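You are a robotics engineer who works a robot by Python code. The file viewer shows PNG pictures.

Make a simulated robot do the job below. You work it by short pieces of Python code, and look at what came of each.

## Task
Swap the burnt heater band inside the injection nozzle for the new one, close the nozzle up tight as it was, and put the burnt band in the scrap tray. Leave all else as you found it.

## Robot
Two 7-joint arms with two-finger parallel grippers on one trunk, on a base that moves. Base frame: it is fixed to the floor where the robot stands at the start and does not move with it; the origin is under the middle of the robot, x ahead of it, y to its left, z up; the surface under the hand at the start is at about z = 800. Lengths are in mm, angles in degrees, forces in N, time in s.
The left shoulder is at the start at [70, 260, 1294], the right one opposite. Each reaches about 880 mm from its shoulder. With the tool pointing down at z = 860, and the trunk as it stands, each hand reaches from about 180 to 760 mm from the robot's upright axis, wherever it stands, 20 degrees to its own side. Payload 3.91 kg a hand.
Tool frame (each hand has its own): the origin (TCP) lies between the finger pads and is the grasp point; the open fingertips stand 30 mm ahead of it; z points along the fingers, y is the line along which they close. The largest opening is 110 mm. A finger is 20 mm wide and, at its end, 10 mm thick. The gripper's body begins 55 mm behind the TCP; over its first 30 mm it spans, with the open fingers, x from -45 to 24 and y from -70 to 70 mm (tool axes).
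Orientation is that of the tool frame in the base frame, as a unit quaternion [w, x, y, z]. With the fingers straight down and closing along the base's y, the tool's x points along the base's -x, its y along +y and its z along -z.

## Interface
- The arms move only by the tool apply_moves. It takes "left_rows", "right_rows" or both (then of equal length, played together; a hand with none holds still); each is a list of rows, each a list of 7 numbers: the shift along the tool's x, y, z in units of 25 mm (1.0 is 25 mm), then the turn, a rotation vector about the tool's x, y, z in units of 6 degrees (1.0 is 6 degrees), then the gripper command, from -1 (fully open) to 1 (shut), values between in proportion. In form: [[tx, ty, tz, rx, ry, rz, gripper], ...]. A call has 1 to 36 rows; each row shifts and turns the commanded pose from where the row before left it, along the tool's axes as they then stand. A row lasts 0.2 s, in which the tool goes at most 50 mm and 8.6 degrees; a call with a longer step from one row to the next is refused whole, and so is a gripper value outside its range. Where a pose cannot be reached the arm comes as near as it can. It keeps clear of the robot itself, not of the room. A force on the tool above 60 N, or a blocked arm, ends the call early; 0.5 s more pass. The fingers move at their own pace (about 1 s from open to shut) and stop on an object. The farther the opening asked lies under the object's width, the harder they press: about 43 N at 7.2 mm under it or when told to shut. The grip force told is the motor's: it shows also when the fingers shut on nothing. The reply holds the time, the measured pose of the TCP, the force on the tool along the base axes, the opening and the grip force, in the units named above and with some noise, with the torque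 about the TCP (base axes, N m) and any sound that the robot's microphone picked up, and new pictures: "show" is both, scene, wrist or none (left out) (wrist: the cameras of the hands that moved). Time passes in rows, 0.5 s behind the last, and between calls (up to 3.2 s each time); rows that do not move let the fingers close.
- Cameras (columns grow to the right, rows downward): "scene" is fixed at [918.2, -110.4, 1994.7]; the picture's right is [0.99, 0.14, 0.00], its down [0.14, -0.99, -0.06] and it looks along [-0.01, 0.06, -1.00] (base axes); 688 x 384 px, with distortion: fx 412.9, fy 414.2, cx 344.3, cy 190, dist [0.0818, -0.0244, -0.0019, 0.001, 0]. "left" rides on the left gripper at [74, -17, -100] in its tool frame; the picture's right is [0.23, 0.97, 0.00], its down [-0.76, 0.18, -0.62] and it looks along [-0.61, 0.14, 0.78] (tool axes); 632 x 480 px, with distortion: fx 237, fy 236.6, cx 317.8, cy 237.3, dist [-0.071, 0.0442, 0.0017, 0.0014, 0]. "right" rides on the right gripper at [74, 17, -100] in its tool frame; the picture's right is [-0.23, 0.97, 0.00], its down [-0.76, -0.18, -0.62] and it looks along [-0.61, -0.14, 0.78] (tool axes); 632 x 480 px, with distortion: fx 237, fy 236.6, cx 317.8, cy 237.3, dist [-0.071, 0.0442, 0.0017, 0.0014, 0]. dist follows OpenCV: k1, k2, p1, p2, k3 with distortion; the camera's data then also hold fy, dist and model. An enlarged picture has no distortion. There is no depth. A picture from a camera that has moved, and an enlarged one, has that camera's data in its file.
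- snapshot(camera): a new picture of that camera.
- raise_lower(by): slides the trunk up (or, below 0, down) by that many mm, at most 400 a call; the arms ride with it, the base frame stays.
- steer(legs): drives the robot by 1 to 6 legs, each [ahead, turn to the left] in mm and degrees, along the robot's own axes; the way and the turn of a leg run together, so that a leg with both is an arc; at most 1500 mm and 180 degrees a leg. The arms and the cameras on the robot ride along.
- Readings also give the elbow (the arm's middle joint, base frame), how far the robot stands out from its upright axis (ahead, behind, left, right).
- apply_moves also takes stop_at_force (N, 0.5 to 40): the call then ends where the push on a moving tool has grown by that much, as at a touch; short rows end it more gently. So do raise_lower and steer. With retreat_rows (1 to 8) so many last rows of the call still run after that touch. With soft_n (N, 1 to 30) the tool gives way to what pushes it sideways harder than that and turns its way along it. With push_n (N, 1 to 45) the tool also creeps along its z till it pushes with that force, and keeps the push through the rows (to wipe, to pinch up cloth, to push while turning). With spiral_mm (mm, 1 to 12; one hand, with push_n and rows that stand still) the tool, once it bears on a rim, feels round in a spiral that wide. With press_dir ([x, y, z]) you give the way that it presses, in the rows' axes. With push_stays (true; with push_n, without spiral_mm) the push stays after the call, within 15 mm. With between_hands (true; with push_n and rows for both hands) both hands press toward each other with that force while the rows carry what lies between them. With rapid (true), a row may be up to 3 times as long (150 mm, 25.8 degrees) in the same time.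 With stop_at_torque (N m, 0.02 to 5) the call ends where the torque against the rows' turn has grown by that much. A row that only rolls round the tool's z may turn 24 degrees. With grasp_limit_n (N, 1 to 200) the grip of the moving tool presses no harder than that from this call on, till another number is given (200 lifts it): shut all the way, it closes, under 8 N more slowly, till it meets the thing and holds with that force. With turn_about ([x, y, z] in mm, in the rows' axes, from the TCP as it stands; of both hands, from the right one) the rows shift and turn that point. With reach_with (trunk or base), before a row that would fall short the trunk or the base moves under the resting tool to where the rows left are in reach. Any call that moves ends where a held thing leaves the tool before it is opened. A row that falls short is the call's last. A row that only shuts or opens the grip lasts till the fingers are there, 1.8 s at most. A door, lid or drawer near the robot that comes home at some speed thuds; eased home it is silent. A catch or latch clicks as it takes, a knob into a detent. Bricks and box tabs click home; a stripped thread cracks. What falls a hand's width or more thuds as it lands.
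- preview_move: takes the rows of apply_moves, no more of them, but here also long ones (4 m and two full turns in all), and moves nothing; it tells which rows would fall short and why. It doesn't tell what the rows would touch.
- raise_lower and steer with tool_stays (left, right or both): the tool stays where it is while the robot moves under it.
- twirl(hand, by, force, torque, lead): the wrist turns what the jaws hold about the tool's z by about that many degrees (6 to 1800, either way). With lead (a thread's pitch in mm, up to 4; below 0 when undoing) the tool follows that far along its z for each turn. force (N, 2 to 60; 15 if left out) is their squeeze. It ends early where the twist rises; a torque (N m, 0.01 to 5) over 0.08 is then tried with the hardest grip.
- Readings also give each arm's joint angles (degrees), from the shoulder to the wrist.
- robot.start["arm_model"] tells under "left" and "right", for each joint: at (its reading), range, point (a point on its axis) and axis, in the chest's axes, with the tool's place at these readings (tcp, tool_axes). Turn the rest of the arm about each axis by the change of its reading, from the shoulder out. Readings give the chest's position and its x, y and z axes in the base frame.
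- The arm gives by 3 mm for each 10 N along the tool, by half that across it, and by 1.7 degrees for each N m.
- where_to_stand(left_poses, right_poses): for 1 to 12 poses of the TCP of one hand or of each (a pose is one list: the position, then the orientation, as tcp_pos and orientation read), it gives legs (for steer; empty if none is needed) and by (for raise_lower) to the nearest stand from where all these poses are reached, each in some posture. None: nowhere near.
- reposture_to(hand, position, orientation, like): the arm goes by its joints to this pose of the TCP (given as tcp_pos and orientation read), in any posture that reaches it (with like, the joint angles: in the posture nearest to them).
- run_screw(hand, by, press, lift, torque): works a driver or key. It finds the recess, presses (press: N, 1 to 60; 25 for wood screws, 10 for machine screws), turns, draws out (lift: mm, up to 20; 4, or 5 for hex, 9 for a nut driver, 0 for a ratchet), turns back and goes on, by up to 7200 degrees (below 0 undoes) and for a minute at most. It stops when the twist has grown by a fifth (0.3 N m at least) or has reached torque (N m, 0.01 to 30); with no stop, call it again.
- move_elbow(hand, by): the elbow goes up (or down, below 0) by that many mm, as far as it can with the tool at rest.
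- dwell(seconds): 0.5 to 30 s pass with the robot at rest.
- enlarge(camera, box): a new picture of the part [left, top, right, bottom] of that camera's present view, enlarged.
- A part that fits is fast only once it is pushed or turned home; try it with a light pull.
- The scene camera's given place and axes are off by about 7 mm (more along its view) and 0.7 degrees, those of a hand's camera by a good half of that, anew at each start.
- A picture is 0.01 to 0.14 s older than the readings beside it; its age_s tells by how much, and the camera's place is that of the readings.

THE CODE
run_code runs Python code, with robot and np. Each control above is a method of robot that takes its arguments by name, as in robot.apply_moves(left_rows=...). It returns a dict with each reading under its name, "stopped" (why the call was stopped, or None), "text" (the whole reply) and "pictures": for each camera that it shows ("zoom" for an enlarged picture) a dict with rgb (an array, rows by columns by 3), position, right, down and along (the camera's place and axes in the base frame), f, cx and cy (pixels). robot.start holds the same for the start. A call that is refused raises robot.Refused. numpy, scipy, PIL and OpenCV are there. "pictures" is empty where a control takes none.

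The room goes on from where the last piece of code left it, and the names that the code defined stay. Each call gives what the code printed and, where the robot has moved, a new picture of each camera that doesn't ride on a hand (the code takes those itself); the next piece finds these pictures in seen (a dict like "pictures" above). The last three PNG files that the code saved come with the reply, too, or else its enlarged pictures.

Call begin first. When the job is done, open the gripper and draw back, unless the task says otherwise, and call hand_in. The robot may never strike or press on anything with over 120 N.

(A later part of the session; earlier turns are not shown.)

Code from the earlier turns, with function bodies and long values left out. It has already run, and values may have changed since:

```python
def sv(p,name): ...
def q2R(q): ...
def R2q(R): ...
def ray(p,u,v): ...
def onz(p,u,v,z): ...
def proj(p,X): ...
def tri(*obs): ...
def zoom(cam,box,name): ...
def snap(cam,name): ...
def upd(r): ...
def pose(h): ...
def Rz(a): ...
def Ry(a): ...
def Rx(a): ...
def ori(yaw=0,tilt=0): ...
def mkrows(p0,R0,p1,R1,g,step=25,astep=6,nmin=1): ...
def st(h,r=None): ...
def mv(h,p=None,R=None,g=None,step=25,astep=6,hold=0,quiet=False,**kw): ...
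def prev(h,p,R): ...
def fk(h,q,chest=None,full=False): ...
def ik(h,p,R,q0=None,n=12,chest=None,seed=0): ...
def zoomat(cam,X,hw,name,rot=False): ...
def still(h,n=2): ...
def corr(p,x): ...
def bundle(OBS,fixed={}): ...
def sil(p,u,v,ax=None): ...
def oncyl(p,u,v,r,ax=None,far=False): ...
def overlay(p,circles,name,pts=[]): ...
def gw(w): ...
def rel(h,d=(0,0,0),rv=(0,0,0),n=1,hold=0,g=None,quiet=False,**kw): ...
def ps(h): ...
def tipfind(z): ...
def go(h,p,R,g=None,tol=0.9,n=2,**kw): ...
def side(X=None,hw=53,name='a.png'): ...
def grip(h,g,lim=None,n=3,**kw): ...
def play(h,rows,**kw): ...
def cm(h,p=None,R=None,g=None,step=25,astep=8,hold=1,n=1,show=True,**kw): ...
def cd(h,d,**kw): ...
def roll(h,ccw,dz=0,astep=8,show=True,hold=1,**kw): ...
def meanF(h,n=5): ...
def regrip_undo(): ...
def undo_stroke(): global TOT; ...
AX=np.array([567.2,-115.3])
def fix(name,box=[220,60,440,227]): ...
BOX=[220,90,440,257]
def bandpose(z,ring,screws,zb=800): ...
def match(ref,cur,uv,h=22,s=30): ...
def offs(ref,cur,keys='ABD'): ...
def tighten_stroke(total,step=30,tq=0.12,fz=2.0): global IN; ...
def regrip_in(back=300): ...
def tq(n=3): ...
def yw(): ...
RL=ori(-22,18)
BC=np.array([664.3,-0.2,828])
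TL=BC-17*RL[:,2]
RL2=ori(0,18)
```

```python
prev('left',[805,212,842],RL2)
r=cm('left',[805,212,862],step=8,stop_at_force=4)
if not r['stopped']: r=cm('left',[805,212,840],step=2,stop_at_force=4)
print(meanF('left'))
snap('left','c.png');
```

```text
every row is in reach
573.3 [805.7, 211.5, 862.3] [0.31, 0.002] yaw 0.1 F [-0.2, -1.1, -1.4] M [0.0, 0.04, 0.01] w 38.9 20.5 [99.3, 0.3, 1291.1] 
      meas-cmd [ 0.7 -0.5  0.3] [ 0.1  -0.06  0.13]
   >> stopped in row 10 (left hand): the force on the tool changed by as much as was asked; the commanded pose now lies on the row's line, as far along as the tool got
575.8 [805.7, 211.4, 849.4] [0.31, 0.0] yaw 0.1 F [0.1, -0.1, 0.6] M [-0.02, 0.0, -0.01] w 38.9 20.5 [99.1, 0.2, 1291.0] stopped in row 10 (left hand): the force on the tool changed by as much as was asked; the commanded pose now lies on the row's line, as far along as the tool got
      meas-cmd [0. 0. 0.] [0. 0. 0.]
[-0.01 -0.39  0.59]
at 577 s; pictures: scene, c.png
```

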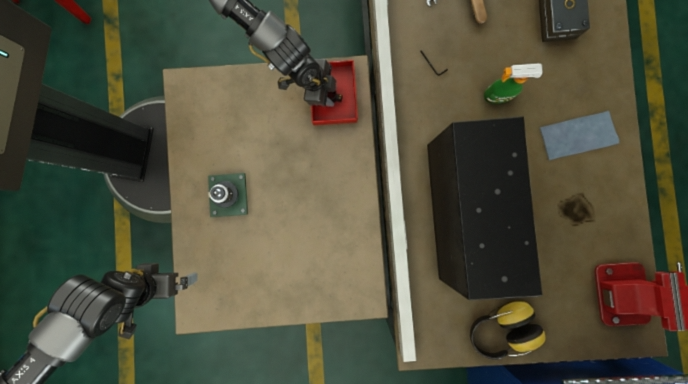

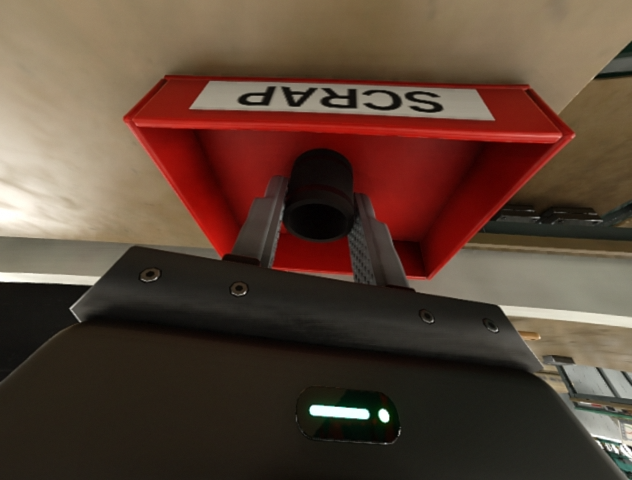

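```python
grip('left',gw(66),n=2)
cd('left',[-8,0,100],step=12)
cm('left',[560,170,1020],ori(-50,25),g=-1)
cm('left',[515,50,945],ori(-70,48))
side([*AX,875],75,'a.png')
cm('left',[520,190,1040],ori(-45,15))
upd(robot.dwell(seconds=2))
zoom('scene',[180,45,385,230],'b.png');
ps('left');ps('right')
```

```text
577.9 [807.2, 211.6, 848.7] [0.31, 0.0] yaw 0.1 F [0.6, -0.6, -0.3] M [0.0, 0.02, -0.02] w 65.7 0.1 [99.2, 0.3, 1291.1] 
580.1 [796.5, 213.3, 948.2] [0.31, 0.001] yaw 0.2 F [-0.3, -0.2, -0.2] M [0.0, -0.03, -0.06] w 65.7 0.0 [98.9, -1.1, 1286.5] 
      meas-cmd [-1.2  1.9 -1.2] [-0.02 -0.    0.11]
582.9 [561.2, 172.6, 1018.1] [0.275, -0.328] yaw -50.2 F [0.3, 0.5, 0.0] M [-0.05, 0.0, 0.01] w 109.5 0.1 [99.4, -0.8, 1297.3] 
      meas-cmd [ 1.2  2.6 -1.9] [-0.18 -0.32 -0.21]
584.6 [515.4, 51.7, 942.6] [0.259, -0.696] yaw -70.0 F [-0.3, 0.7, -0.4] M [0.0, 0.02, 0.03] w 109.5 0.0 [98.9, -0.3, 1295.1] 
      meas-cmd [ 0.4  1.7 -2.4] [ 0.24 -0.42 -0.02]
586.4 [520.2, 190.2, 1037.0] [0.188, -0.182] yaw -45.3 F [-0.3, 0.3, -0.6] M [-0.01, 0.02, 0.02] w 109.5 0.1 [100.0, 0.7, 1287.5] 
      meas-cmd [ 0.2  0.2 -3. ] [ 0.13 -0.37 -0.27]
588.4 [519.9, 190.3, 1036.8] [0.188, -0.182] yaw -45.3 F [0.7, 0.5, 0.9] M [0.06, 0.01, -0.02] w 109.5 0.0 [100.0, 1.0, 1287.5] 
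588.4 [520.6, -329.6, 1028.2] [-0.002, 0.004] yaw 100.0 F [0.1, 0.2, 0.2] M [0.02, -0.02, 0.01] w 109.4 0.2 [100.0, 1.0, 1287.5]
at 588 s; pictures: scene, a.png, b.png
```

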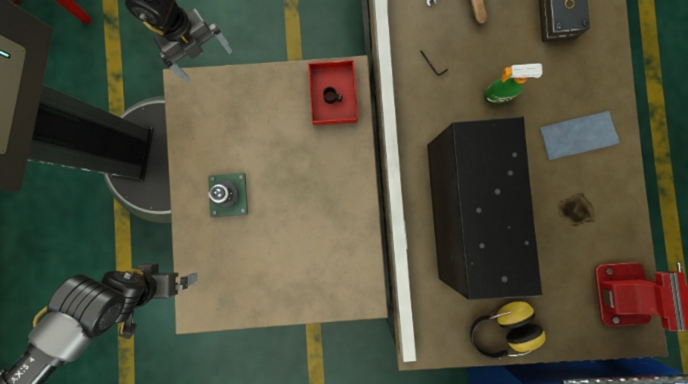

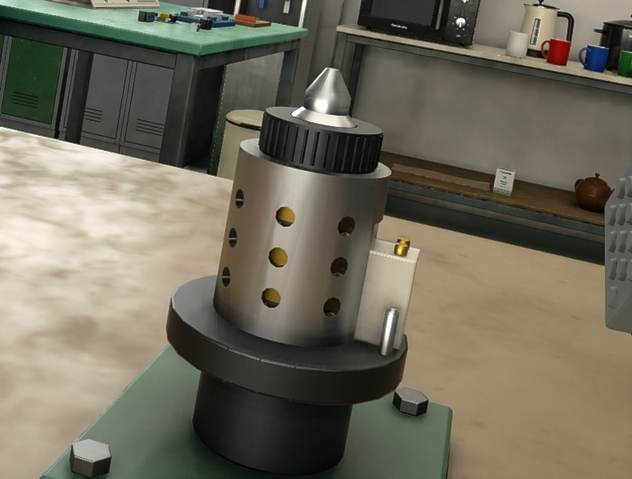

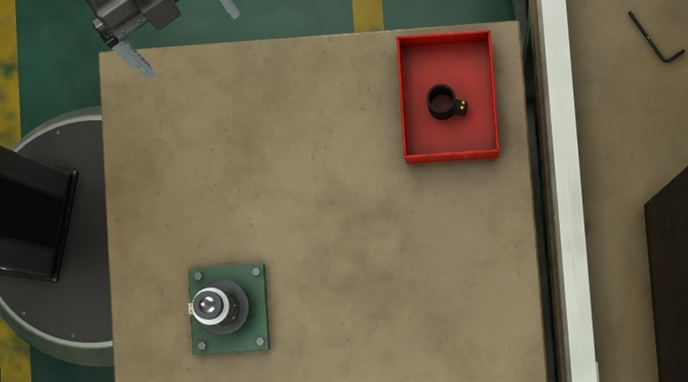

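Request:
hand_in()

```text
Handed in.
```

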